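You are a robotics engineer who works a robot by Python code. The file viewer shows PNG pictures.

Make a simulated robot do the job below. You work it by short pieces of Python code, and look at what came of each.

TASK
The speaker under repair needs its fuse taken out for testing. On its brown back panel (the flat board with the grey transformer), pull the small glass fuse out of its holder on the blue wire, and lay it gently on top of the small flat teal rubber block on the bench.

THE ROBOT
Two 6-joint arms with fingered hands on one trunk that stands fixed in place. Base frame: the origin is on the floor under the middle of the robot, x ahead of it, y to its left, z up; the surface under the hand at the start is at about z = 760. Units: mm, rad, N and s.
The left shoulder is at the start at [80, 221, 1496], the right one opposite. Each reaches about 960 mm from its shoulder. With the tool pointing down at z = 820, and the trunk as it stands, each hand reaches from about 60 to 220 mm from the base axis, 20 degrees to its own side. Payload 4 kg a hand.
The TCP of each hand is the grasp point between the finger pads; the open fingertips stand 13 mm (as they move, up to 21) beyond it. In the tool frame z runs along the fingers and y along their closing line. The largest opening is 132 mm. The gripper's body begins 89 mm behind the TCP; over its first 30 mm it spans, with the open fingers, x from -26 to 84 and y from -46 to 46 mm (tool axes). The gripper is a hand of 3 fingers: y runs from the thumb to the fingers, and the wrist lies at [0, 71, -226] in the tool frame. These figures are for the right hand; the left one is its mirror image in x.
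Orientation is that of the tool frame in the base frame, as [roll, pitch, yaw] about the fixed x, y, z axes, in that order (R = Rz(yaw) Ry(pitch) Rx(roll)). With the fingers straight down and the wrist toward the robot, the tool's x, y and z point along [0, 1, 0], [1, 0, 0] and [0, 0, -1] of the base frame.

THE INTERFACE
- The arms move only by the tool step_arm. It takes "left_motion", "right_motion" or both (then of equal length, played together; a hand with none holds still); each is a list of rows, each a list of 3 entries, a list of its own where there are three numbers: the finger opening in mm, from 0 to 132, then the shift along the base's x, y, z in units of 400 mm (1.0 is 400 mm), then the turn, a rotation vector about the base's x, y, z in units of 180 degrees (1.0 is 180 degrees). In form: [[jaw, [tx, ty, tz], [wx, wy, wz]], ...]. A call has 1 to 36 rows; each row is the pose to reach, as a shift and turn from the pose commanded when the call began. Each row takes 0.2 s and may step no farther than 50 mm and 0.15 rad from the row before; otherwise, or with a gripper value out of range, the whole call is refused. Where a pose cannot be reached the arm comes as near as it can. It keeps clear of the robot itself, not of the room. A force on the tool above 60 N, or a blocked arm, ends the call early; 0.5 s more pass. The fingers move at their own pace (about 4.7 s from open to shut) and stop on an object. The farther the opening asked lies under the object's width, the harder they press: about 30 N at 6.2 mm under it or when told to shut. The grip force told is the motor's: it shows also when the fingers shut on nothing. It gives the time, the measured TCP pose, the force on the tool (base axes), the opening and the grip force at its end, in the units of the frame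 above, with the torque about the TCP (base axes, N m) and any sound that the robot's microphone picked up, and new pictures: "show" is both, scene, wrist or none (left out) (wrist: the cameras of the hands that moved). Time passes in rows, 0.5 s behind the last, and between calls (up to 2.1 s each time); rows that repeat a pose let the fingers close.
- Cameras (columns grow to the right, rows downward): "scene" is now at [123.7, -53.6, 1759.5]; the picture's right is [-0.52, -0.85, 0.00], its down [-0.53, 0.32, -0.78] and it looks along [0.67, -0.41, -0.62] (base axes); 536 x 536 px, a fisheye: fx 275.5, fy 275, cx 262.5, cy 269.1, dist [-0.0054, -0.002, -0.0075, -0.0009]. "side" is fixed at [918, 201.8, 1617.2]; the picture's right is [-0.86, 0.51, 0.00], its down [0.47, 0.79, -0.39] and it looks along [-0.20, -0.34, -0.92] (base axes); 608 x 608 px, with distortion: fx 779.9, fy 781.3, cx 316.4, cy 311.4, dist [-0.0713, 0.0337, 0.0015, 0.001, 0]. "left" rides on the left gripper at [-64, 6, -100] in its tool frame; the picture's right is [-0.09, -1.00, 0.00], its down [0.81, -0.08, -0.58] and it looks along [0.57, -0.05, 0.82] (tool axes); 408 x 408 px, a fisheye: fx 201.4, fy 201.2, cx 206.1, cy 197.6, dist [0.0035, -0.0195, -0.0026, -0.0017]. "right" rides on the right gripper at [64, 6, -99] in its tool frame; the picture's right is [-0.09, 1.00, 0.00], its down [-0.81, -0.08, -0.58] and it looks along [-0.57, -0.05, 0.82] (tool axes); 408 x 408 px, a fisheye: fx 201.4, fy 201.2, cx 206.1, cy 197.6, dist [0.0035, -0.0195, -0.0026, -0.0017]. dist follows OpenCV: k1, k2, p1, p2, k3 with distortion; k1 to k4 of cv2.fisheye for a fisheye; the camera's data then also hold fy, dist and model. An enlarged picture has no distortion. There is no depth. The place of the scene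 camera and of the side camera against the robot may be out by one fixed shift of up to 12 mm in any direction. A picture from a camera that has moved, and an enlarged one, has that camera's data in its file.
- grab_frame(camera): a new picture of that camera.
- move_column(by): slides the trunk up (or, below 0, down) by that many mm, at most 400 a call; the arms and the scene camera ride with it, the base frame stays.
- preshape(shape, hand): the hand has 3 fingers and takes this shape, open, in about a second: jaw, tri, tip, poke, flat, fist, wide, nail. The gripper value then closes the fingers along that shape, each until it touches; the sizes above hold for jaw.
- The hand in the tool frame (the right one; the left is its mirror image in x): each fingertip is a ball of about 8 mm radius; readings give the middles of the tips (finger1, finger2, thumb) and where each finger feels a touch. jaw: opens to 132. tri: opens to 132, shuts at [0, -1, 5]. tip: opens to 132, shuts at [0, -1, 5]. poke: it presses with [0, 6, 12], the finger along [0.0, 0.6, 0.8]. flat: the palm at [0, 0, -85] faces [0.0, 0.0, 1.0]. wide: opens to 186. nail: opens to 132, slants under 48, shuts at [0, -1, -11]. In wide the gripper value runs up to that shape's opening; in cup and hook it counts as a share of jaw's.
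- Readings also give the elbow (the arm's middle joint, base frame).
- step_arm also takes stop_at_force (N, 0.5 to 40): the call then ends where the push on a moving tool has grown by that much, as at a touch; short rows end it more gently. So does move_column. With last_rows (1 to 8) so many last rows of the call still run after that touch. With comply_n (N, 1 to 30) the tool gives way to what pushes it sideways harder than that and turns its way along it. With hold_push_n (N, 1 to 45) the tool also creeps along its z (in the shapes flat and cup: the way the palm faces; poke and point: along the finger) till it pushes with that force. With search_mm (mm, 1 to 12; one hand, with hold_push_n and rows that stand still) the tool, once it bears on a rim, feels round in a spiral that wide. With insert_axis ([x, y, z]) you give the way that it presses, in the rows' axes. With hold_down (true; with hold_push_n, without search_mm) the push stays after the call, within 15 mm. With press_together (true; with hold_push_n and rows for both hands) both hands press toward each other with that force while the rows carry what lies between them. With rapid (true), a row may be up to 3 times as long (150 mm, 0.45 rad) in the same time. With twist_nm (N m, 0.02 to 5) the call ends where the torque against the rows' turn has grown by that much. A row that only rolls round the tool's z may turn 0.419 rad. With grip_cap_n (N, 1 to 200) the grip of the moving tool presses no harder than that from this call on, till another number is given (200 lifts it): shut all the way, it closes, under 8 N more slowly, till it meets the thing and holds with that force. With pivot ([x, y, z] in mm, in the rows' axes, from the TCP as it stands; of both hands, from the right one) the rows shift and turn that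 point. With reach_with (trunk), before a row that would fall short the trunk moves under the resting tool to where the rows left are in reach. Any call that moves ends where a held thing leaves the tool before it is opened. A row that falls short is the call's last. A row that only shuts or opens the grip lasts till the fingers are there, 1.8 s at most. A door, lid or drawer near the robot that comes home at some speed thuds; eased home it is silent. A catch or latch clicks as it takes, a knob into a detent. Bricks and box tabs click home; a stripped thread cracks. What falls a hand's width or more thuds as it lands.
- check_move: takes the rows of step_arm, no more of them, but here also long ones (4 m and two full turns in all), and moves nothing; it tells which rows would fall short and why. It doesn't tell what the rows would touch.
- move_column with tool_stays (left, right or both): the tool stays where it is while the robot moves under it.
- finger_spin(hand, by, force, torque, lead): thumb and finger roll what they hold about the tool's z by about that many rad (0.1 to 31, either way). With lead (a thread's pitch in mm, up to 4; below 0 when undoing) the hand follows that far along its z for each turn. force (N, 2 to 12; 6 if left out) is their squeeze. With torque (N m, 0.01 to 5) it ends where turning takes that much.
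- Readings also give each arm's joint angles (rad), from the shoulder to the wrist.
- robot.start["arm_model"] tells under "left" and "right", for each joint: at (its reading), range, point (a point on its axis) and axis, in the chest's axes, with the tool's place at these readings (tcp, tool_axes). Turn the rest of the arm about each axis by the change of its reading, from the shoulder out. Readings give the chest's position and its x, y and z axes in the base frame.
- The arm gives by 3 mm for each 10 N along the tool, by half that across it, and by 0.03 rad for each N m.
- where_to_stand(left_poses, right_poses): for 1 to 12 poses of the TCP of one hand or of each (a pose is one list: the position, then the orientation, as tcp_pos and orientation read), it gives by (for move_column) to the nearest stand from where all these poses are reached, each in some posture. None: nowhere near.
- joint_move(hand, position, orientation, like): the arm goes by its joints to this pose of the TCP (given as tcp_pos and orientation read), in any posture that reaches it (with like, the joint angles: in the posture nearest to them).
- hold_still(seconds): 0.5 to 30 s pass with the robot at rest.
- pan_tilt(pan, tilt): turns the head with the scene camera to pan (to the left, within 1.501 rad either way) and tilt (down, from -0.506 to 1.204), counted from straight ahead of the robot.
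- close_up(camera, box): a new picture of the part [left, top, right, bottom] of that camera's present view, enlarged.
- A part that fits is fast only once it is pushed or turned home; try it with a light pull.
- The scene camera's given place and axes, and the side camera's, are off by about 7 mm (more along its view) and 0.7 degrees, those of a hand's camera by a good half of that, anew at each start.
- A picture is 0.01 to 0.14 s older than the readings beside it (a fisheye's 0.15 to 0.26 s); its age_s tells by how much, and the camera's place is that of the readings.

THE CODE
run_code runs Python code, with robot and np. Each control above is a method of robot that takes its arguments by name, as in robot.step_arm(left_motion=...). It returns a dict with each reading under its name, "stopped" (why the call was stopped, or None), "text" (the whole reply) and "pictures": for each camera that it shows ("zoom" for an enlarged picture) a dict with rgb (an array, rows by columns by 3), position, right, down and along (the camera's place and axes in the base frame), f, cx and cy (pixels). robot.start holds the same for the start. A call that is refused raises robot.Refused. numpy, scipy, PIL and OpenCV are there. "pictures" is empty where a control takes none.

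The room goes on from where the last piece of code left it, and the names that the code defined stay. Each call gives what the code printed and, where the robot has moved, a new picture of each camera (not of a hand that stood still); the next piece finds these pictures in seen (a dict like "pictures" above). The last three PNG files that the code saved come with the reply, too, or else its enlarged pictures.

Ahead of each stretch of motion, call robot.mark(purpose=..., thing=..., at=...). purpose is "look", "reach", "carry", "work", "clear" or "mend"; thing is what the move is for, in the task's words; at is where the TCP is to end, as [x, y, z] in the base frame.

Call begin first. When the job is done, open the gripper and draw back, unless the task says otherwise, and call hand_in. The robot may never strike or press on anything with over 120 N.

Request:
begin()

```text
The code runs in /workdir/runs/start0.
time: 0.0
left_tcp_pos: [727.9, 220.7, 965.3]
left_orientation: [2.642, 0.0, 1.57]
left_contact_force: [-0.1, 0.2, 0.0]
left_ft_torque: [0.0, 0.01, 0.02]
left_opening: 132.1
left_grasp_force: 0.1
left_shape: jaw
left_fingertips: [[-12.5, 75.1, 5.2], [11.7, 73.3, 4.0], [0.1, -75.6, 3.9]]
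left_joint angles: [0.0, 0.639, 0.0, 0.991, 0.0, -1.826, 0.0]
left_elbow: [331.7, 220.8, 1217.2]
right_tcp_pos: [662.6, -242.0, 960.8]
right_orientation: [-3.141, 0.0, 1.57]
right_contact_force: [0.2, -0.6, -0.9]
right_ft_torque: [0.03, 0.01, 0.0]
right_opening: 131.9
right_grasp_force: 0.0
right_shape: jaw
right_fingertips: [[11.8, 73.9, 4.6], [-11.7, 73.9, 5.0], [-0.2, -75.4, 4.0]]
right_joint angles: [0.033, 0.949, 0.0, 0.377, -0.024, -2.021, -0.037]
right_elbow: [406.1, -230.0, 1308.0]
trunk travel left (down, up): [-749.0, 91.0]
chest position: [5.4, -0.8, 1496.4]
chest axes: [[1.0, 0.0, -0.0039], [0.0, 1.0, 0.0001], [0.0039, -0.0001, 1.0]]
head pan, tilt: [-0.552, 0.667]
at 0 s; pictures: scene, right, left, side
```

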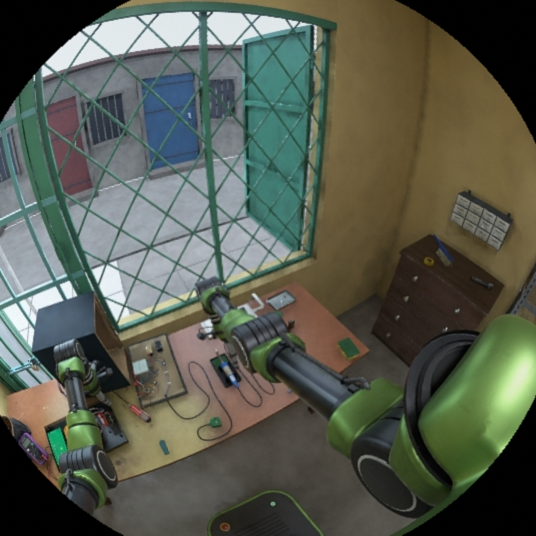

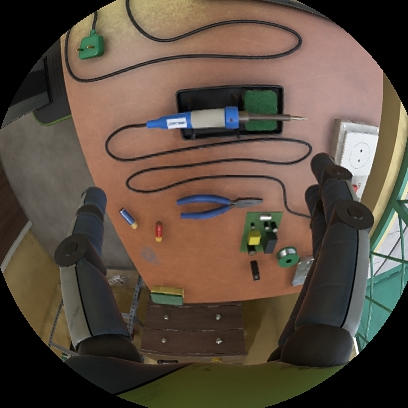

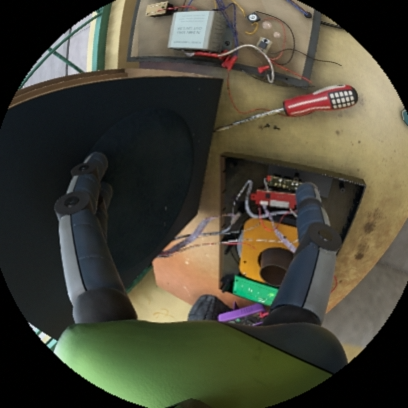

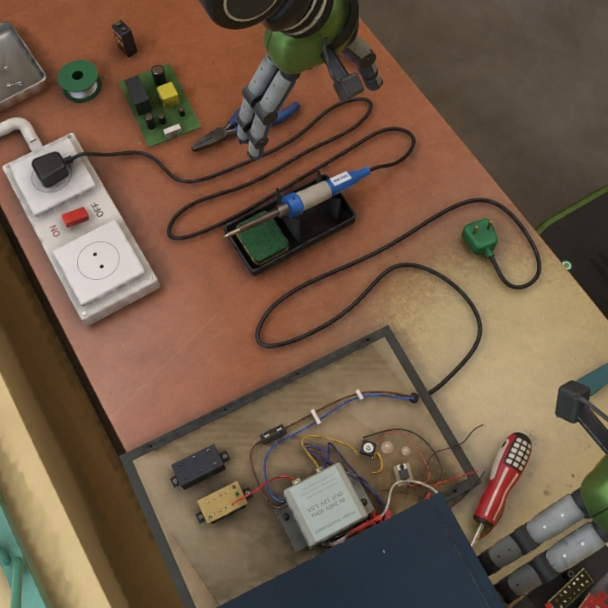

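```python
from PIL import Image
import numpy as np, cv2
def save(p,name,scale=1):
    im=Image.fromarray(np.asarray(p['rgb']).astype(np.uint8))
    if scale!=1: im=im.resize((int(im.width*scale),int(im.height*scale)),Image.LANCZOS)
    im.save(name)
def info(p): return {k:(v if k!='rgb' else v.shape) for k,v in p.items()}
r1=robot.close_up(camera='side',box=[220,380,330,490]); z1=r1['pictures']['zoom']; print(info(z1)); save(z1,'z1.png')
r2=robot.close_up(camera='side',box=[200,330,480,610]); z2=r2['pictures']['zoom']; save(z2,'z2.png')
r3=robot.close_up(camera='scene',box=[110,320,250,470]); z3=r3['pictures']['zoom']; print(info(z3)); save(z3,'z3.png')
print(r1['text'])
print(robot.start.keys())
print(robot.start['arm_model'])
```

```text
{'position': array([ 918. ,  201.8, 1617.2]), 'right': array([-0.8578,  0.5139,  0.    ]), 'down': array([ 0.4729,  0.7893, -0.3915]), 'along': array([-0.2012, -0.3359, -0.9202]), 'f': 4292.2, 'cx': 533.2, 'cy': -376.9, 'age_s': 0.037, 'rgb': (608, 608, 3)}
Traceback (most recent call last):
  File "code1", line 10, in <module>
    r2=robot.close_up(camera='side',box=[200,330,480,610]); z2=r2['pictures']['zoom']; save(z2,'z2.png')
Refused: 610 is not a number from 0 to 608
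at 0 s; pictures: z1.png
```

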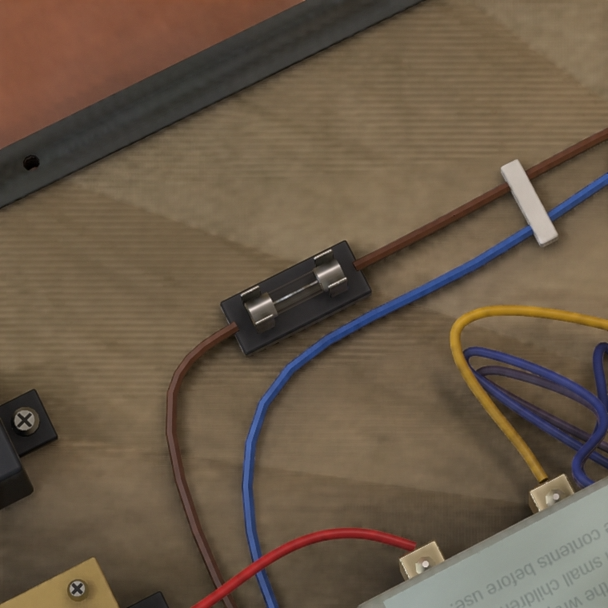

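```python
r2=robot.close_up(camera='side',box=[200,325,480,605]); z2=r2['pictures']['zoom']; save(z2,'z2.png')
r3=robot.close_up(camera='scene',box=[110,320,260,470]); z3=r3['pictures']['zoom']; print(info(z3)); save(z3,'z3.png')
r4=robot.close_up(camera='left',box=[130,0,330,120]); z4=r4['pictures']['zoom']; print(info(z4)); save(z4,'z4.png')
print(r1['text'])
print(robot.start.keys())
print(robot.start['arm_model'])
```

```text
{'position': array([ 123.7,  -53.6, 1759.5]), 'right': array([-0.5241, -0.8516,  0.002 ]), 'down': array([-0.5292,  0.3239, -0.7842]), 'along': array([ 0.6672, -0.4121, -0.6205]), 'f': 612.6, 'cx': 517.0, 'cy': -114.8, 'age_s': 0.199, 'rgb': (536, 536, 3)}
{'position': array([ 685.1,  156.4, 1054.6]), 'right': array([-0.8743, -0.0921, -0.4766]), 'down': array([-0.3416,  0.8143,  0.4694]), 'along': array([ 0.3448,  0.5732, -0.7433]), 'f': 144.4, 'cx': 98.1, 'cy': 309.5, 'age_s': 0.218, 'rgb': (408, 408, 3)}
5.50 times; it has an f, cx and cy of its own
dict_keys(['stopped', 'text', 'time', 'left_tcp_pos', 'left_orientation', 'left_contact_force', 'left_ft_torque', 'left_opening', 'left_grasp_force', 'left_shape', 'left_fingertips', 'left_joint angles', 'left_elbow', 'right_tcp_pos', 'right_orientation', 'right_contact_force', 'right_ft_torque', 'right_opening', 'right_grasp_force', 'right_shape', 'right_fingertips', 'right_joint angles', 'right_elbow', 'trunk travel left (down, up)', 'chest position', 'chest axes', 'head pan, tilt', 'pictures', 'arm_model'])
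{'left': {'at': [0.0, 0.63914, 0.0, 0.99082, 0.0, -1.82544, 0.0], 'range': [[-1.8675, 1.8675], [-1.15192, 2.16421], [0.0, 0.0], [0.03491, 2.56563], [-2.86234, 2.86234], [-2.00713, 2.00713], [-3.00197, 3.00197]], 'point': [[73.8, 221.0, 104.0], [74.2, 221.0, 0.4], [141.6, 220.9, -89.6], [329.4, 220.9, -276.9], [441.0, 220.9, -307.9], [673.1, 220.9, -293.3], [659.8, 220.9, -362.0]], 'axis': [[-0.0039, 0.0001, 1.0], [0.0, -1.0, 0.0001], [0.0, 0.0, 0.0], [0.0, -1.0, 0.0001], [-0.998, 0.0, -0.063], [0.0, -1.0, 0.0], [0.1904, 0.0, 0.9817]], 'slides': [False, False, False, False, False, False, False], 'tcp': [720.7, 220.9, -524.9], 'tool_axes': [[0.0, 1.0, 0.0], [0.8744, 0.0, 0.4852], [0.4852, 0.0, -0.8744]]}, 'right': {'at': [0.03334, 0.94859, 0.0, 0.37682, -0.02356, -2.02109, -0.03578], 'range': [[-1.8675, 1.8675], [-1.15192, 2.16421], [0.0, 0.0], [0.03491, 2.56563], [-2.86234, 2.86234], [-2.00713, 2.00713], [-3.00197, 3.00197]], 'point': [[73.8, -220.7, 104.1], [74.2, -220.7, 0.5], [165.8, -223.7, -64.8], [401.6, -231.6, -186.0], [498.7, -234.8, -249.0], [724.4, -242.3, -304.6], [679.7, -242.3, -358.5]], 'axis': [[0.0039, -0.0001, -1.0], [-0.0332, -0.9994, 0.0], [0.0, 0.0, 0.0], [-0.0332, -0.9994, 0.0], [0.9704, -0.0323, -0.2391], [-0.0276, -0.9994, 0.0229], [-0.6382, 0.0, -0.7699]], 'slides': [False, False, False, False, False, False, False], 'tcp': [655.0, -242.3, -530.7], 'tool_axes': [[0.0, 1.0, -0.0001], [1.0, 0.0, 0.006], [0.006, -0.0001, -1.0]]}}
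at 0 s; pictures: z2.png, z3.png, z4.png
```

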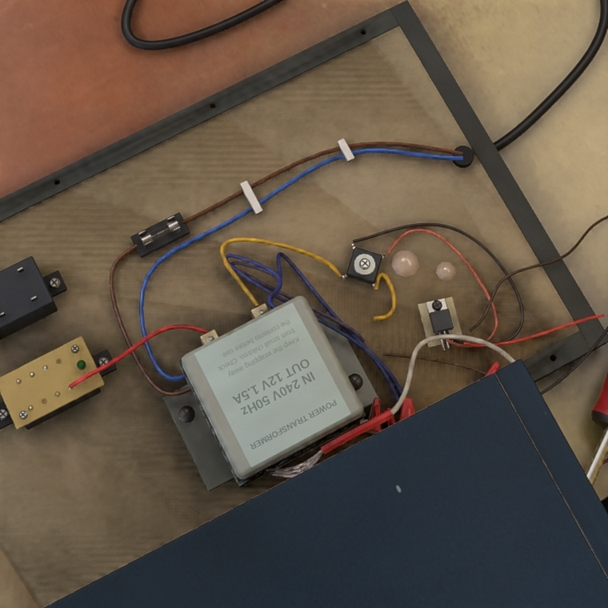

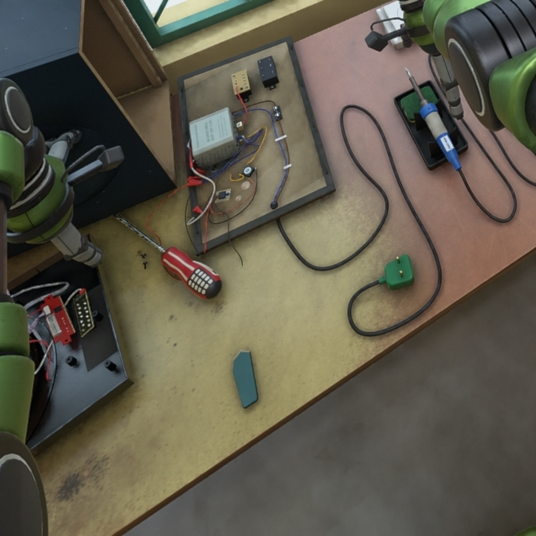

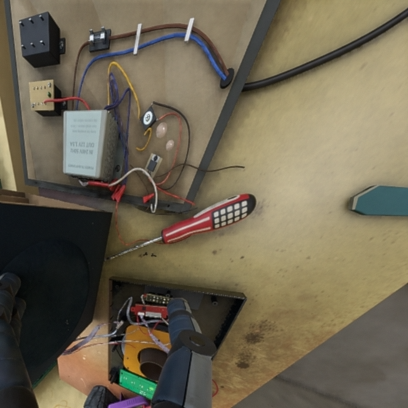

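```python
def zoom(cam,box,name=None,scale=1):
    z=robot.close_up(camera=cam,box=box)['pictures']['zoom']
    if name: save(z,name,scale)
    return z
zs=zoom('side',[250,410,298,458],'zs.png',1.5); print(info(zs))
zc=zoom('scene',[151,347,179,375],'zc.png',1.5); print(info(zc))
print(info(robot.start['pictures']['left']))
def proj_raw(p,X,fx,fy,cx,cy,dist,fish):
    R=np.array([p['right'],p['down'],p['along']]); v=R@(np.array(X,float)-p['position'])
    K=np.array([[fx,0,cx],[0,fy,cy],[0,0,1.]])
    if fish: return cv2.fisheye.projectPoints(v.reshape(1,1,3),np.zeros(3),np.zeros(3),K,np.array(dist,float))[0].ravel()
    return cv2.projectPoints(v.reshape(1,1,3),np.zeros(3),np.zeros(3),K,np.array(dist,float))[0].ravel()
def ray(p,u,v):
    d=np.array(p['along'])+np.array(p['right'])*(u-p['cx'])/p['f']+np.array(p['down'])*(v-p['cy'])/p['f']
    return np.array(p['position'],float),d/np.linalg.norm(d)
def onz(p,u,v,z):
    o,d=ray(p,u,v); return o+d*(z-o[2])/d[2]
def proj(p,X):
    v=np.array(X,float)-p['position']; a=v@p['along']
    return np.array([p['cx']+p['f']*(v@p['right'])/a,p['cy']+p['f']*(v@p['down'])/a])
def tri(rays):
    A=np.zeros((3,3));b=np.zeros(3)
    for o,d in rays:
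        M=np.eye(3)-np.outer(d,d);A+=M;b+=M@o
    X=np.linalg.solve(A,b)
    return X,[round(float(np.linalg.norm(np.cross(X-o,d))),2) for o,d in rays]
np.set_printoptions(precision=2,suppress=True)
print(tri([ray(z1,295,291),ray(z3,277,112),ray(z4,99,38)]))
print(tri([ray(z1,295,291),ray(z3,277,112)]))
print(tri([ray(z1,295,291),ray(z4,99,38)]))
print(onz(z3,245,378,768), onz(z4,351,203,768), onz(z3,245,350,768))
```

```text
{'position': array([ 918. ,  201.8, 1617.2]), 'right': array([-0.8578,  0.5139,  0.    ]), 'down': array([ 0.4729,  0.7893, -0.3915]), 'along': array([-0.2012, -0.3359, -0.9202]), 'f': 9856.8, 'cx': 841.3, 'cy': -1245.4, 'age_s': 0.037, 'rgb': (608, 608, 3)}
{'position': array([ 123.7,  -53.6, 1759.5]), 'right': array([-0.5241, -0.8516,  0.002 ]), 'down': array([-0.5292,  0.3239, -0.7842]), 'along': array([ 0.6672, -0.4121, -0.6205]), 'f': 1999.5, 'cx': 1043.6, 'cy': -464.9, 'age_s': 0.199, 'rgb': (536, 536, 3)}
{'position': array([ 685.1,  156.4, 1054.6]), 'right': array([-0.8743, -0.0921, -0.4766]), 'down': array([-0.3416,  0.8143,  0.4694]), 'along': array([ 0.3448,  0.5732, -0.7433]), 'f': 201.4, 'cx': 206.1, 'cy': 197.6, 'fy': 201.2, 'dist': array([ 0.0035, -0.0195, -0.0026, -0.0017]), 'model': 'fisheye', 'age_s': 0.218, 'rgb': (408, 408, 3)}
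(array([850.81,  -6.59, 778.65]), [2.21, 2.53, 0.86])
(array([850.37,  -6.89, 778.94]), [2.33, 2.33])
(array([849.77,  -4.16, 781.44]), [0.17, 0.17])
[499.16 125.8  768.  ] [545.91 128.3  768.  ] [529.94 119.02 768.  ]
at 0 s; pictures: zs.png, zc.png
```

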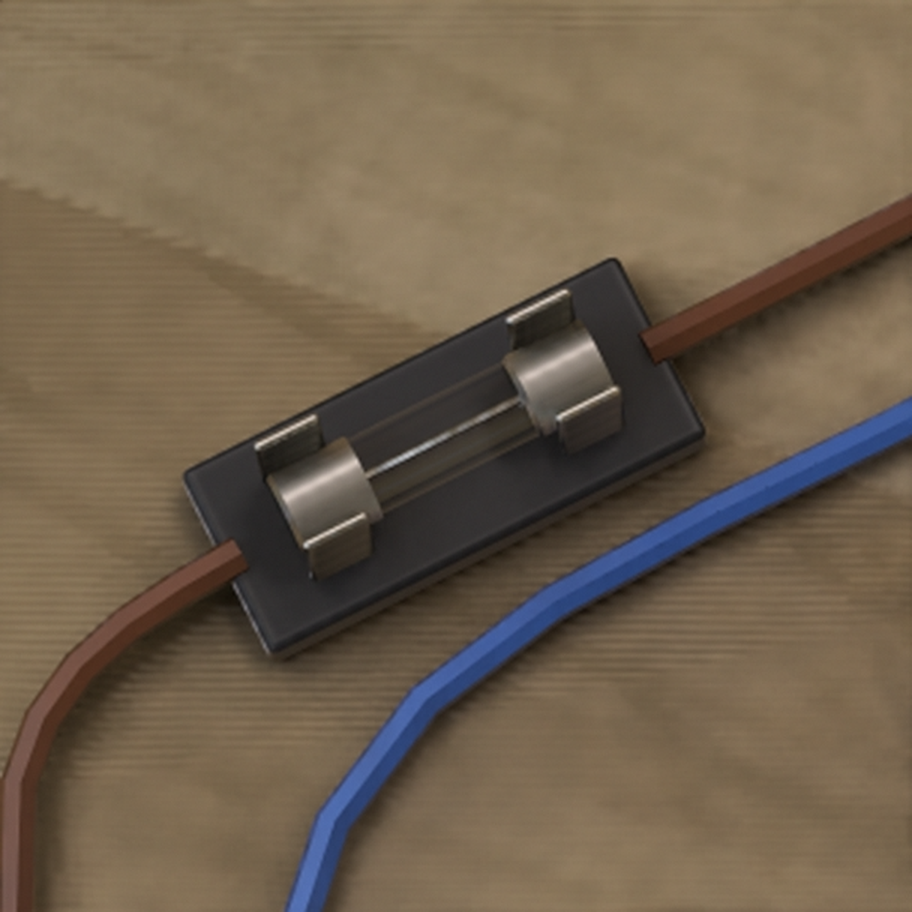

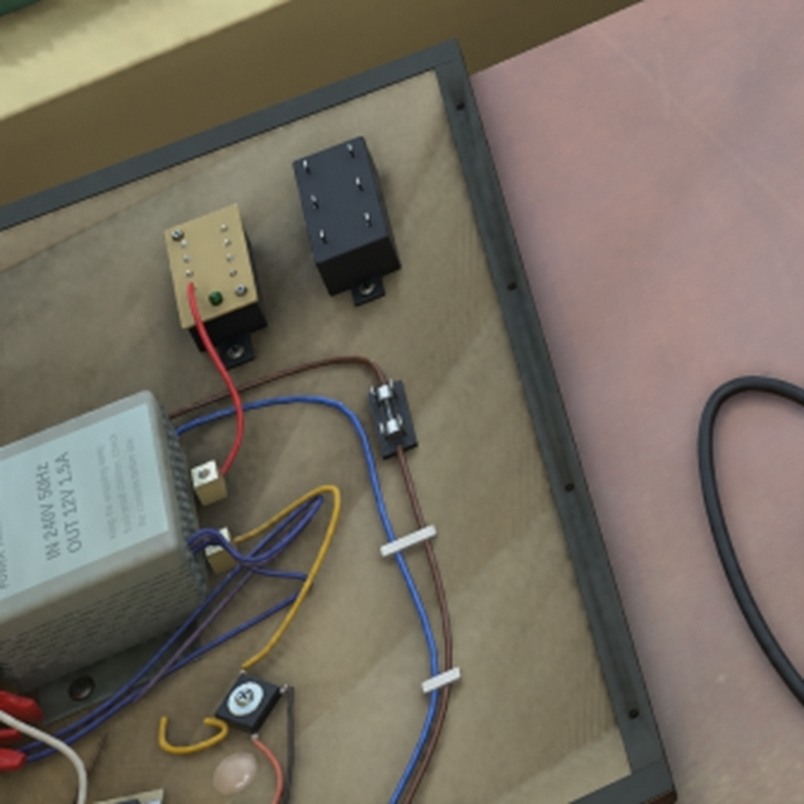

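```python
zf=zoom('side',[210,20,400,180],'zf.png',1.5)
zb=zoom('scene',[148,431,180,463],'zb.png',1.5)
zb2=zoom('side',[548,350,608,410],'zb2.png',1.0)
for z in (778,782):
    a=onz(zs,323/1.5,495/1.5,z); b=onz(zs,562/1.5,380/1.5,z); print(a,b,(a+b)/2,np.degrees(np.arctan2(*(a-b)[[1,0]])),np.linalg.norm(a-b))
print([onz(zs,u/1.5,v/1.5,775) for u,v in [(185,473),(614,258),(705,433),(274,651)]])
from scipy.spatial.transform import Rotation as Ro
def Rtool(yaw_deg,tilt_deg,sgn=-1):
    # fuse axis direction at yaw; tool y = sgn*perp ; tool z leans forward by tilt
    a=np.radians(yaw_deg);t=np.radians(tilt_deg)
    e=np.array([np.cos(a),np.sin(a),0]);n=np.array([-np.sin(a),np.cos(a),0])
    z=e*np.sin(t)+np.array([0,0,-np.cos(t)]);y=sgn*n;x=np.cross(y,z)
    return np.column_stack([x,y,z])
def rpy(R): return Ro.from_matrix(R).as_euler('xyz')
for t in (0,10,15,20,25,30,35,40,45):
    try:
        r=robot.where_to_stand(right_poses=[[850,-6,783]+list(map(float,rpy(Rtool(-3,t))))])
        r2=robot.where_to_stand(left_poses=[[850,-6,783]+list(map(float,rpy(Rtool(-3,t,1))))])
        print(t,r['text'],'|',r2['text'])
    except Exception as e: print(t,e)
```

```text
[857.25  -5.17 778.  ] [842.03  -3.96 778.  ] [849.64  -4.57 778.  ] -4.560066288913927 15.265056371863555
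[857.54  -4.19 782.  ] [842.4   -2.98 782.  ] [849.97  -3.58 782.  ] -4.560066288913953 15.192296331959575
[array([863.26, -11.16, 775.  ]), array([835.54,  -9.44, 775.  ]), array([836.21,   2.3 , 775.  ]), array([863.97,   0.61, 775.  ])]
0 by: None | by: None
10 by: None | by: None
15 by: None | by: None
20 by: None | by: None
25 by: None | by: None
30 by: -500.0 | by: -500.0
35 by: -500.0 | by: -500.0
40 by: -500.0 | by: -500.0
45 by: -500.0 | by: -500.0
at 0 s; pictures: scene, side, zf.png, zb.png, zb2.png
```

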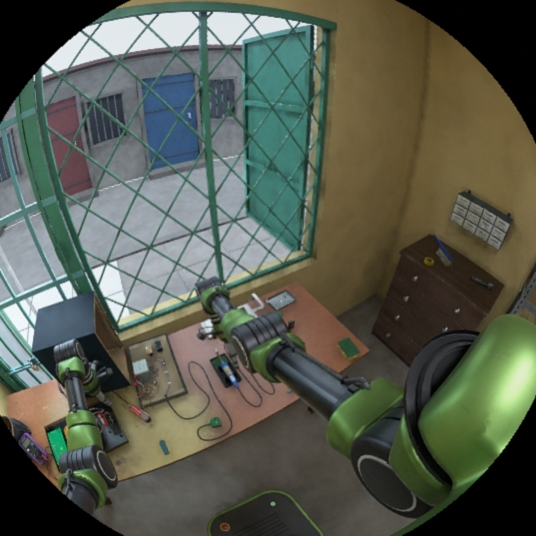

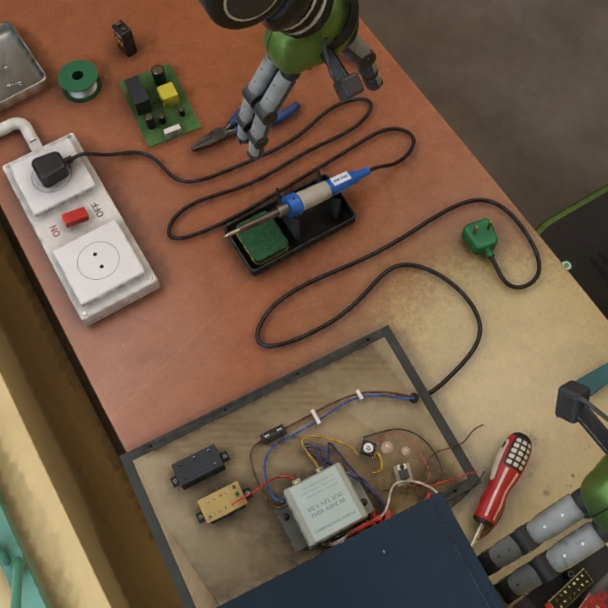

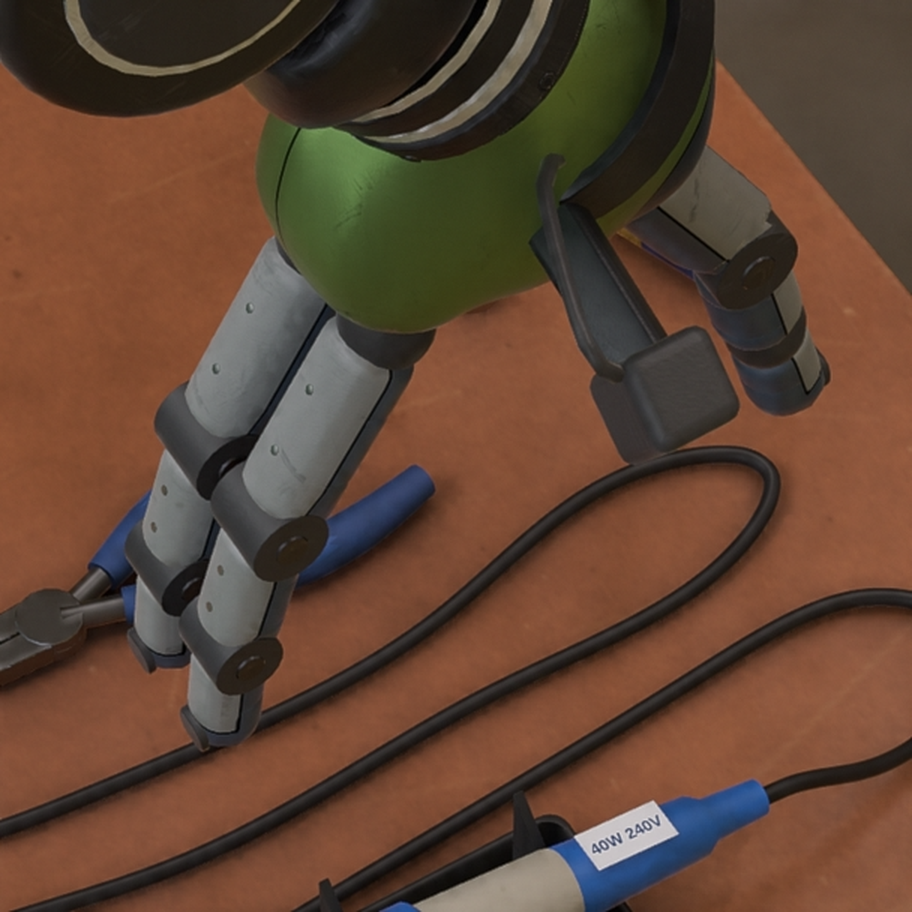

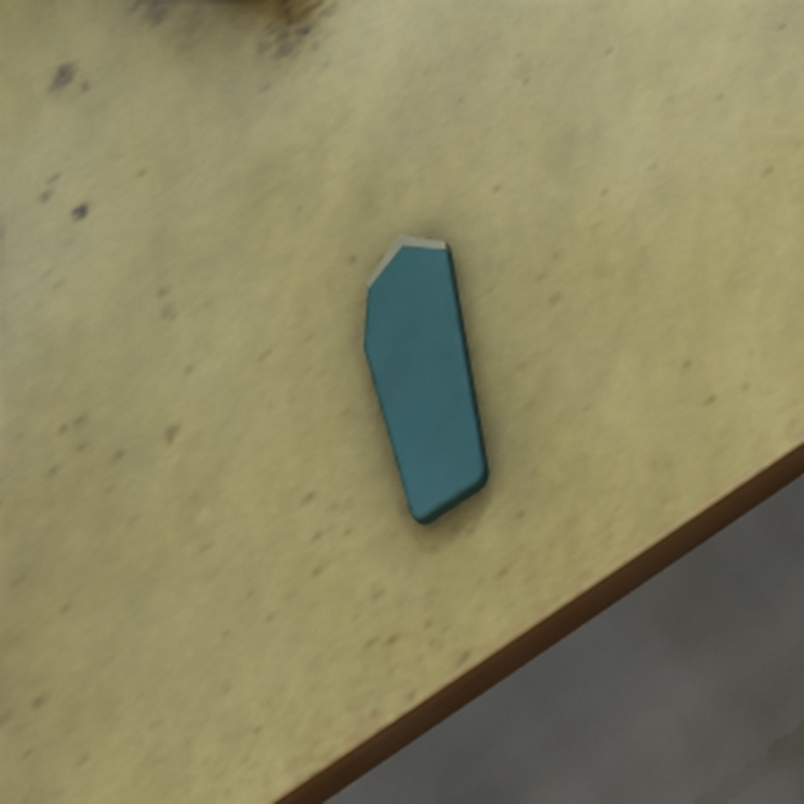

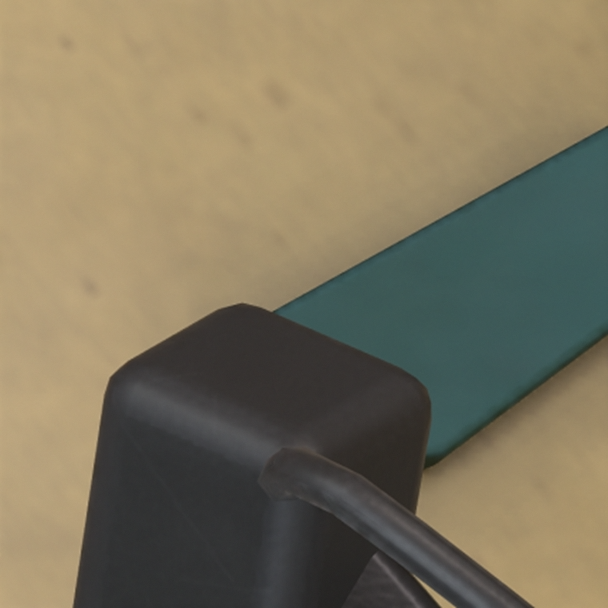

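```python
zt=zoom('right',[60,172,128,240],'zt.png',2)
zg=zoom('right',[295,142,363,210],'zg.png',2)
zh=zoom('side',[225,105,285,165],'zh.png',1.4)
print(info(zt),info(zg),info(zh))
```

```text
{'position': array([ 668.4, -178.7, 1059.1]), 'right': array([ 1.  , -0.09, -0.  ]), 'down': array([-0.07, -0.82,  0.57]), 'along': array([-0.06, -0.57, -0.82]), 'f': 812.2, 'cx': 740.0, 'cy': 160.2, 'age_s': 0.186, 'rgb': (408, 408, 3)} {'position': array([ 668.4, -178.7, 1059.1]), 'right': array([ 1.  , -0.09, -0.  ]), 'down': array([-0.07, -0.82,  0.57]), 'along': array([-0.06, -0.57, -0.82]), 'f': 722.6, 'cx': -342.2, 'cy': 308.3, 'age_s': 0.186, 'rgb': (408, 408, 3)} {'position': array([ 918. ,  201.8, 1617.2]), 'right': array([-0.86,  0.51,  0.  ]), 'down': array([ 0.47,  0.79, -0.39]), 'along': array([-0.2 , -0.34, -0.92]), 'f': 7785.4, 'cx': 920.9, 'cy': 2071.7, 'age_s': 0.037, 'rgb': (608, 608, 3)}
at 0 s; pictures: zt.png, zg.png, zh.png
```

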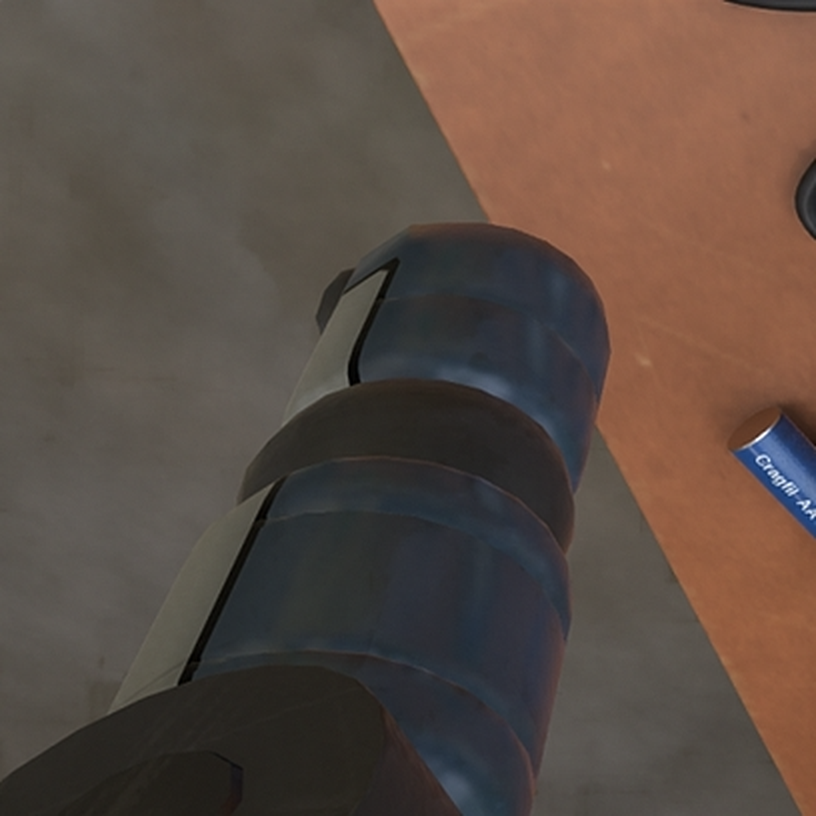

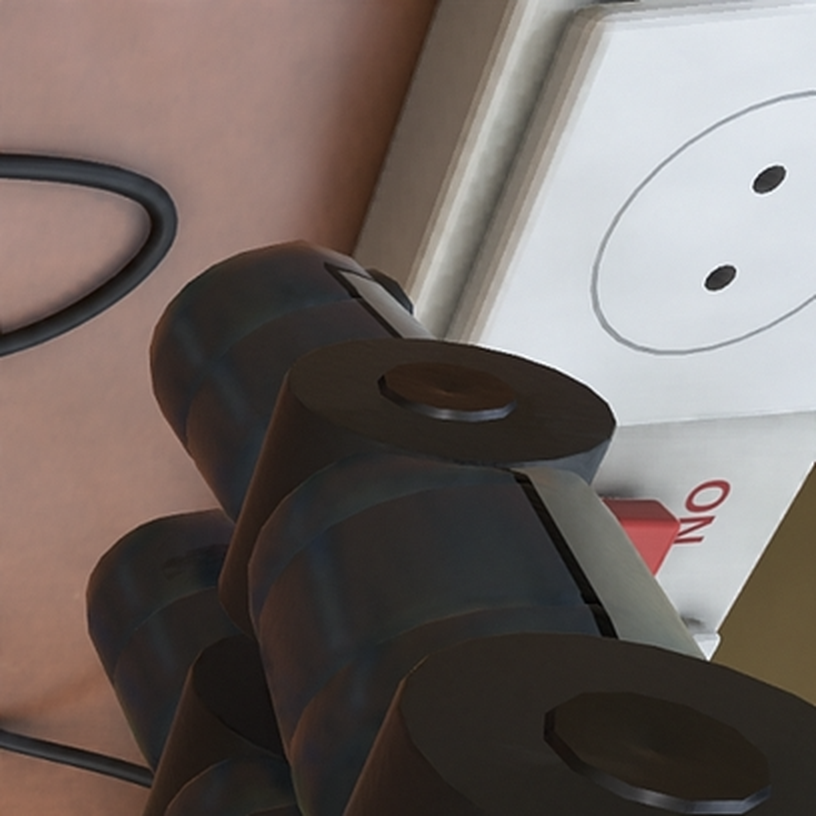

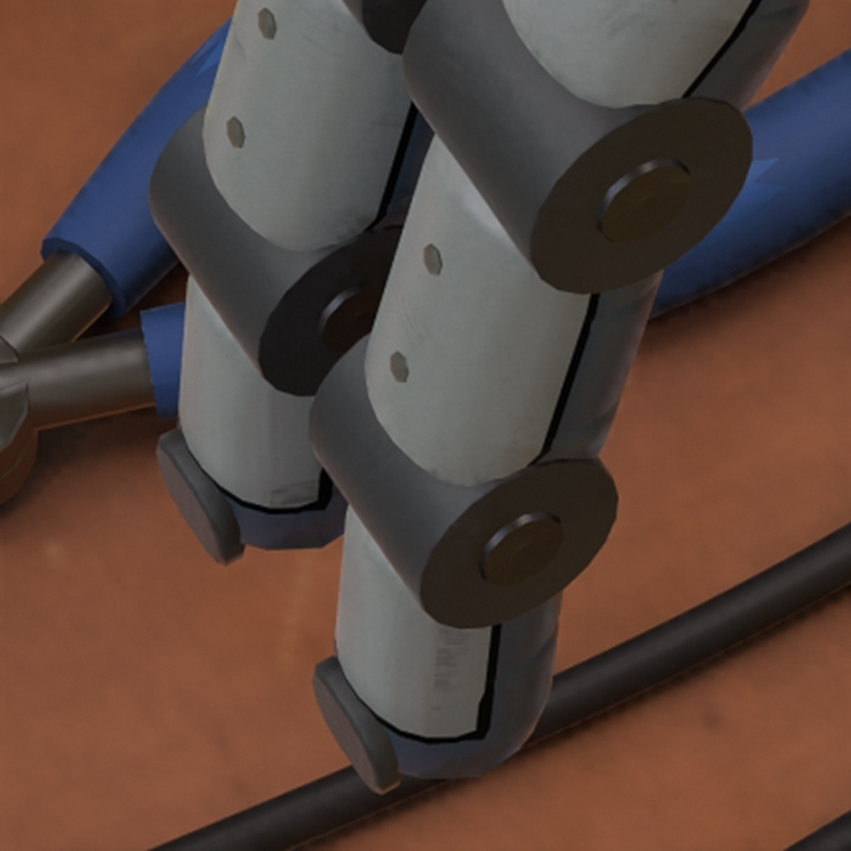

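```python
zk=zoom('scene',[10,280,200,470],'zk.png',1.6)
zS=zoom('side',[0,0,608,608],'zS.png',1.5)
print('cab top corner',tri([ray(z2,521,360),ray(z3,80,53)]))
print('cab bottom corner',onz(z3,177,189,760))
print('transformer corner',tri([ray(z2,186,352),ray(zc,150/1.5,393/1.5)]), tri([ray(z2,301,298),ray(zc,186/1.5,545/1.5)]))
print('black relay corner',tri([ray(z2,32,257),ray(zc,388/1.5,235/1.5)]))
print('frame holes',tri([ray(z2,57,182),ray(zc,512/1.5,286/1.5)]),tri([ray(z2,213,105),ray(zc,569/1.5,487/1.5)]),tri([ray(z2,363,32),ray(zc,634/1.5,713/1.5)]))
print('fuse',tri([ray(zs,442/1.5,437/1.5),ray(zc,390/1.5,410/1.5)]))
print('block',[onz(zb,u/1.5,v/1.5,766) for u,v in [(400,235),(449,241),(488,470),(416,515),(365,345),(368,285)]])
print('bench edge',onz(zb,228/1.5,800/1.5,760),onz(zb,803/1.5,443/1.5,760))
AM=robot.start['arm_model']
def fk(side,q,cz,full=False):
    m=AM[side];R=np.eye(3);t=np.zeros(3);pts=[]
    for i in range(7):
        ax=np.array(m['axis'][i]);p=np.array(m['point'][i])
        pts.append(R@p+t)
        if np.linalg.norm(ax)<.5: continue
        Ri=Ro.from_rotvec(ax/np.linalg.norm(ax)*(q[i]-m['at'][i])).as_matrix()
        t=R@(p-Ri@p)+t;R=R@Ri
    C=np.array(robot.start['chest axes']).T;c=np.array([5.4,-0.8,cz])
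    P=C@(R@np.array(m['tcp'])+t)+c;RR=C@R@np.array(m['tool_axes']).T
    if full: return P,RR,[C@p+c for p in pts]
    return P,RR
from scipy.optimize import least_squares
def ik(side,P,R,cz,q0):
    idx=[0,1,3,4,5,6];rg=np.array(AM[side]['range'])[idx]
    def f(x):
        q=np.zeros(7);q[idx]=x;p,r=fk(side,q,cz)
        return np.r_[p-P,200*Ro.from_matrix(r@R.T).as_rotvec()]
    s=least_squares(f,np.clip(np.array(q0)[idx],rg[:,0]+1e-3,rg[:,1]-1e-3),bounds=(rg[:,0],rg[:,1]))
    q=np.zeros(7);q[idx]=s.x
    return q,np.linalg.norm(s.fun)
print(fk('right',AM['right']['at'],1496.4))
for cz in (1250,1200,1150,1100,1050):
  for t in (22,26,30,35):
    q,e=ik('right',np.array([850,-6,783]),Rtool(-4,t),cz,[-.2,1,0,.5,1,-1,0])
    q2,e2=ik('right',np.array([505,125,770]),Rtool(-4,t),cz,[-.8,0,0,1.5,0,-1.5,0])
    print(cz,t,q,round(e,1),fk('right',q,cz,True)[2][3],'|',q2,round(e2,1),fk('right',q2,cz,True)[2][3])
```

```text
cab top corner (array([ 806.48,  165.12, 1121.37]), [2.14, 2.14])
cab bottom corner [811.76 165.17 760.  ]
transformer corner (array([871.59,  59.81, 819.51]), [2.08, 2.08]) (array([811.28,  63.43, 813.3 ]), [3.57, 3.57])
black relay corner (array([912.68, -25.41, 794.19]), [2.92, 2.92])
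frame holes (array([882.77, -58.85, 774.01]), [2.63, 2.63]) (array([791.93, -52.95, 774.29]), [2.19, 2.19]) (array([701.55, -47.09, 773.68]), [2.01, 2.01])
fuse (array([850.67,  -6.77, 780.01]), [2.73, 2.73])
block [array([534.7, 124.8, 766. ]), array([526.33, 113.74, 766.  ]), array([470.73, 116.53, 766.  ]), array([471.13, 134.47, 766.  ]), array([514.58, 138.09, 766.  ]), array([527.71, 134.61, 766.  ])]
bench edge [441.31 186.93 760.  ] [435.25  45.84 760.  ]
(array([ 658.33, -243.05,  963.12]), array([[-0.,  1.,  0.],
       [ 1., -0.,  0.],
       [ 0.,  0., -1.]]))
1250 22 [-0.22  1.1   0.    0.21  0.77 -0.85  1.33] 17.7 [ 422.94 -144.2  1115.14] | [-0.7   0.19  0.    1.76  0.28 -1.22  2.2 ] 0.0 [ 161.39 -152.96  888.66]
1250 26 [-0.23  1.09  0.    0.21  0.78 -0.81  1.28] 9.7 [ 421.34 -142.99 1111.83] | [-0.72  0.16  0.    1.78  0.23 -1.16  2.19] 0.0 [ 151.42 -158.41  885.56]
1250 30 [-0.23  1.08  0.    0.21  0.8  -0.77  1.23] 2.1 [ 419.53 -141.82 1108.09] | [-0.74  0.13  0.    1.8   0.18 -1.1   2.18] 0.0 [ 141.92 -164.1   882.88]
1250 35 [-0.24  0.92  0.    0.51  0.73 -0.8   1.3 ] 0.0 [ 391.95 -145.95 1053.15] | [-0.77  0.09  0.    1.81  0.12 -1.01  2.17] 0.0 [ 130.86 -171.4   880.11]
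1200 22 [-0.22  1.18  0.    0.21  0.72 -0.94  1.41] 5.2 [ 431.85 -143.16 1091.21] | [-0.7   0.23  0.    1.86  0.27 -1.35  2.24] 0.0 [ 173.42 -142.87  843.67]
1200 26 [-0.22  1.06  0.    0.43  0.68 -0.98  1.46] 0.0 [ 416.82 -144.73 1050.24] | [-0.72  0.2   0.    1.88  0.22 -1.3   2.22] 0.0 [ 163.02 -148.22  839.96]
1200 30 [-0.23  0.96  0.    0.62  0.65 -0.98  1.48] 0.0 [ 399.39 -146.68 1015.19] | [-0.74  0.17  0.    1.9   0.17 -1.24  2.21] 0.0 [ 152.92 -153.96  836.66]
1200 35 [-0.24  0.87  0.    0.75  0.63 -0.95  1.46] 0.0 [ 382.05 -148.35  987.44] | [-0.77  0.13  0.    1.91  0.11 -1.16  2.19] 0.0 [ 140.9  -161.58  833.11]
1150 22 [-0.22  1.13  0.    0.46  0.64 -1.11  1.57] 0.0 [ 426.17 -144.78 1023.31] | [-0.7   0.29  0.    1.93  0.27 -1.48  2.28] 0.0 [ 189.87 -129.08  801.78]
1150 26 [-0.22  1.02  0.    0.66  0.61 -1.13  1.59] 0.0 [ 410.89 -146.08  986.94] | [-0.72  0.26  0.    1.96  0.22 -1.43  2.25] 0.0 [ 179.13 -134.05  797.29]
1150 30 [-0.23  0.95  0.    0.78  0.59 -1.11  1.58] 0.0 [ 397.85 -147.04  962.39] | [-0.74  0.23  0.    1.98  0.17 -1.37  2.23] 0.0 [ 168.53 -139.57  793.16]
1150 35 [-0.24  0.87  0.    0.89  0.58 -1.07  1.55] 0.0 [ 382.74 -148.18  938.47] | [-0.77  0.19  0.    2.    0.1  -1.3   2.21] 0.0 [ 155.63 -147.17  788.54]
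1100 22 [-0.22  1.12  0.    0.62  0.6  -1.23  1.66] 0.0 [ 425.42 -144.94  971.2 ] | [-0.7   0.37  0.    1.99  0.27 -1.61  2.31] 0.0 [ 210.12 -112.1   763.9 ]
1100 26 [-0.22  1.04  0.    0.77  0.58 -1.23  1.66] 0.0 [ 413.54 -145.48  942.71] | [-0.72  0.34  0.    2.02  0.21 -1.57  2.28] 0.0 [ 199.22 -116.39  758.53]
1100 30 [-0.23  0.97  0.    0.88  0.56 -1.21  1.65] 0.0 [ 402.26 -146.01  920.52] | [-0.74  0.3   0.    2.04  0.16 -1.51  2.25] 0.0 [ 188.28 -121.37  753.41]
1100 35 [-0.24  0.9   0.    0.98  0.55 -1.17  1.62] 0.0 [ 388.56 -146.77  897.58] | [-0.77  0.26  0.    2.07  0.1  -1.44  2.22] 0.0 [ 174.69 -128.53  747.48]
1050 22 [-0.22  1.16  0.    0.7   0.58 -1.33  1.73] 0.0 [ 429.67 -144.    933.84] | [-0.7   0.46  0.    2.03  0.27 -1.74  2.35] 0.0 [233.23 -92.72 730.96]
1050 26 [-0.22  1.08  0.    0.83  0.56 -1.32  1.72] 0.0 [ 419.74 -144.07  907.35] | [-0.72  0.43  0.    2.06  0.22 -1.7   2.31] 0.0 [222.39 -96.02 724.68]
1050 30 [-0.23  1.02  0.    0.94  0.55 -1.3   1.71] 0.0 [ 409.87 -144.23  885.74] | [-0.74  0.39  0.    2.09  0.16 -1.65  2.28] 0.0 [ 211.34 -100.11  718.52]
1050 35 [-0.24  0.95  0.    1.04  0.53 -1.26  1.68] 0.0 [ 397.49 -144.61  862.77] | [-0.77  0.35  0.    2.12  0.1  -1.58  2.23] 0.0 [ 197.35 -106.36  711.12]
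at 0 s; pictures: zk.png, zS.png
```

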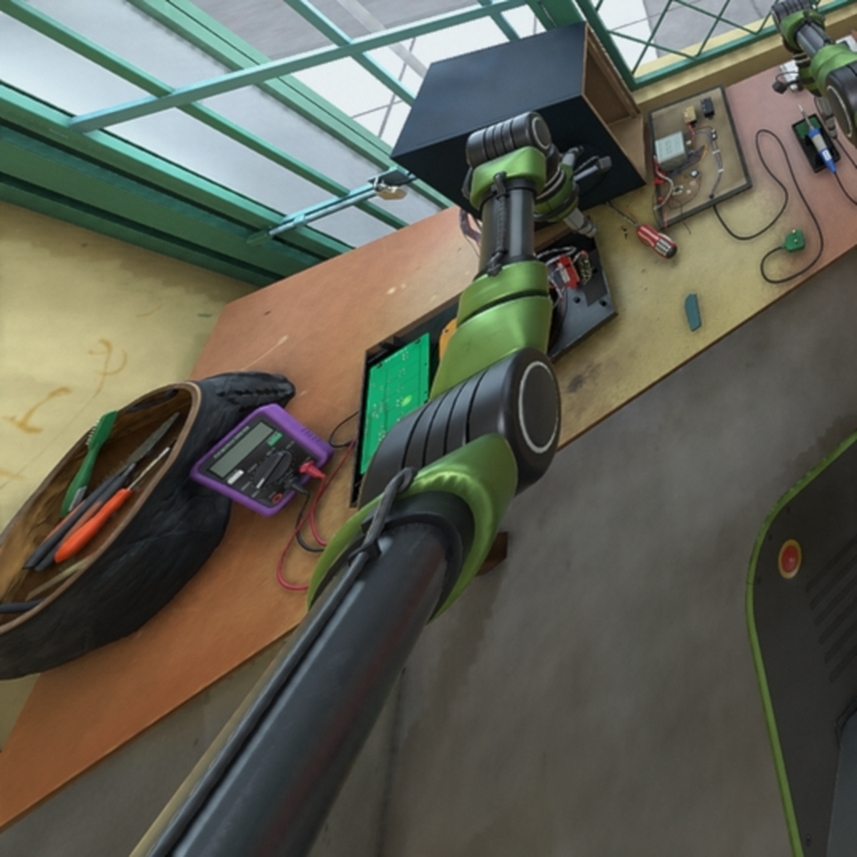

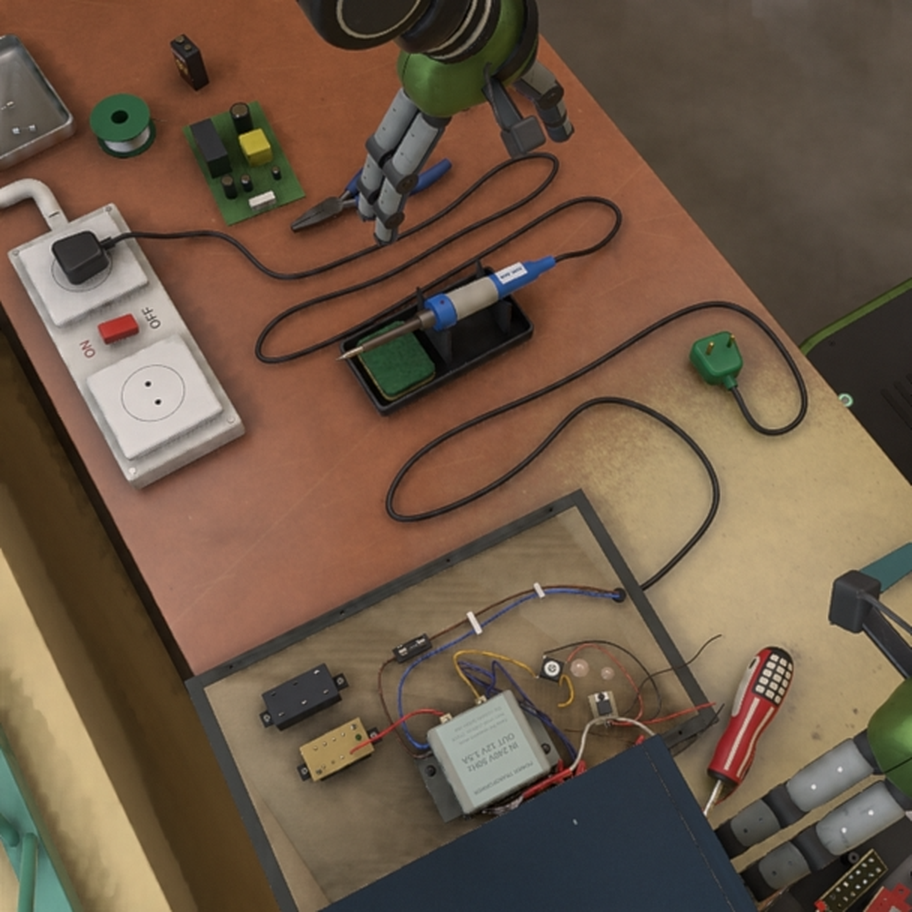

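```python
robot.mark(purpose='reach',thing='the small glass fuse',at=[848,-5,788])
r=robot.preshape(shape='tip',hand='right'); print(r['text'])
zf=zoom('side',[210,20,400,180],'zf.png',1.5)
```

```text
time: 0.9
left_tcp_pos: [728.0, 220.2, 965.3]
left_orientation: [2.643, -0.001, 1.572]
left_contact_force: [0.1, 0.2, -0.1]
left_ft_torque: [-0.02, -0.01, 0.01]
left_opening: 132.1
left_grasp_force: 0.0
left_shape: jaw
left_fingertips: [[-12.5, 75.1, 5.2], [11.7, 73.3, 4.0], [0.1, -75.6, 3.9]]
left_joint angles: [0.0, 0.641, 0.0, 0.99, 0.0, -1.826, 0.0]
left_elbow: [331.7, 220.8, 1217.2]
right_tcp_pos: [663.0, -242.3, 960.6]
right_orientation: [-3.139, 0.0, 1.57]
right_contact_force: [0.0, -0.1, -0.8]
right_ft_torque: [0.01, 0.01, 0.03]
right_opening: 131.9
right_grasp_force: 0.0
right_shape: tip
right_fingertips: [[11.8, 73.9, 4.6], [-11.7, 73.9, 5.0], [-0.2, -75.4, 4.0]]
right_joint angles: [0.033, 0.963, 0.0, 0.347, -0.024, -2.007, -0.037]
right_elbow: [408.0, -233.9, 1314.7]
trunk travel left (down, up): [-749.0, 91.0]
chest position: [5.4, -0.8, 1496.4]
chest axes: [[1.0, 0.0, -0.0039], [0.0, 1.0, 0.0001], [0.0039, -0.0001, 1.0]]
head pan, tilt: [-0.552, 0.667]
at 1 s; pictures: scene, side, zf.png
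```

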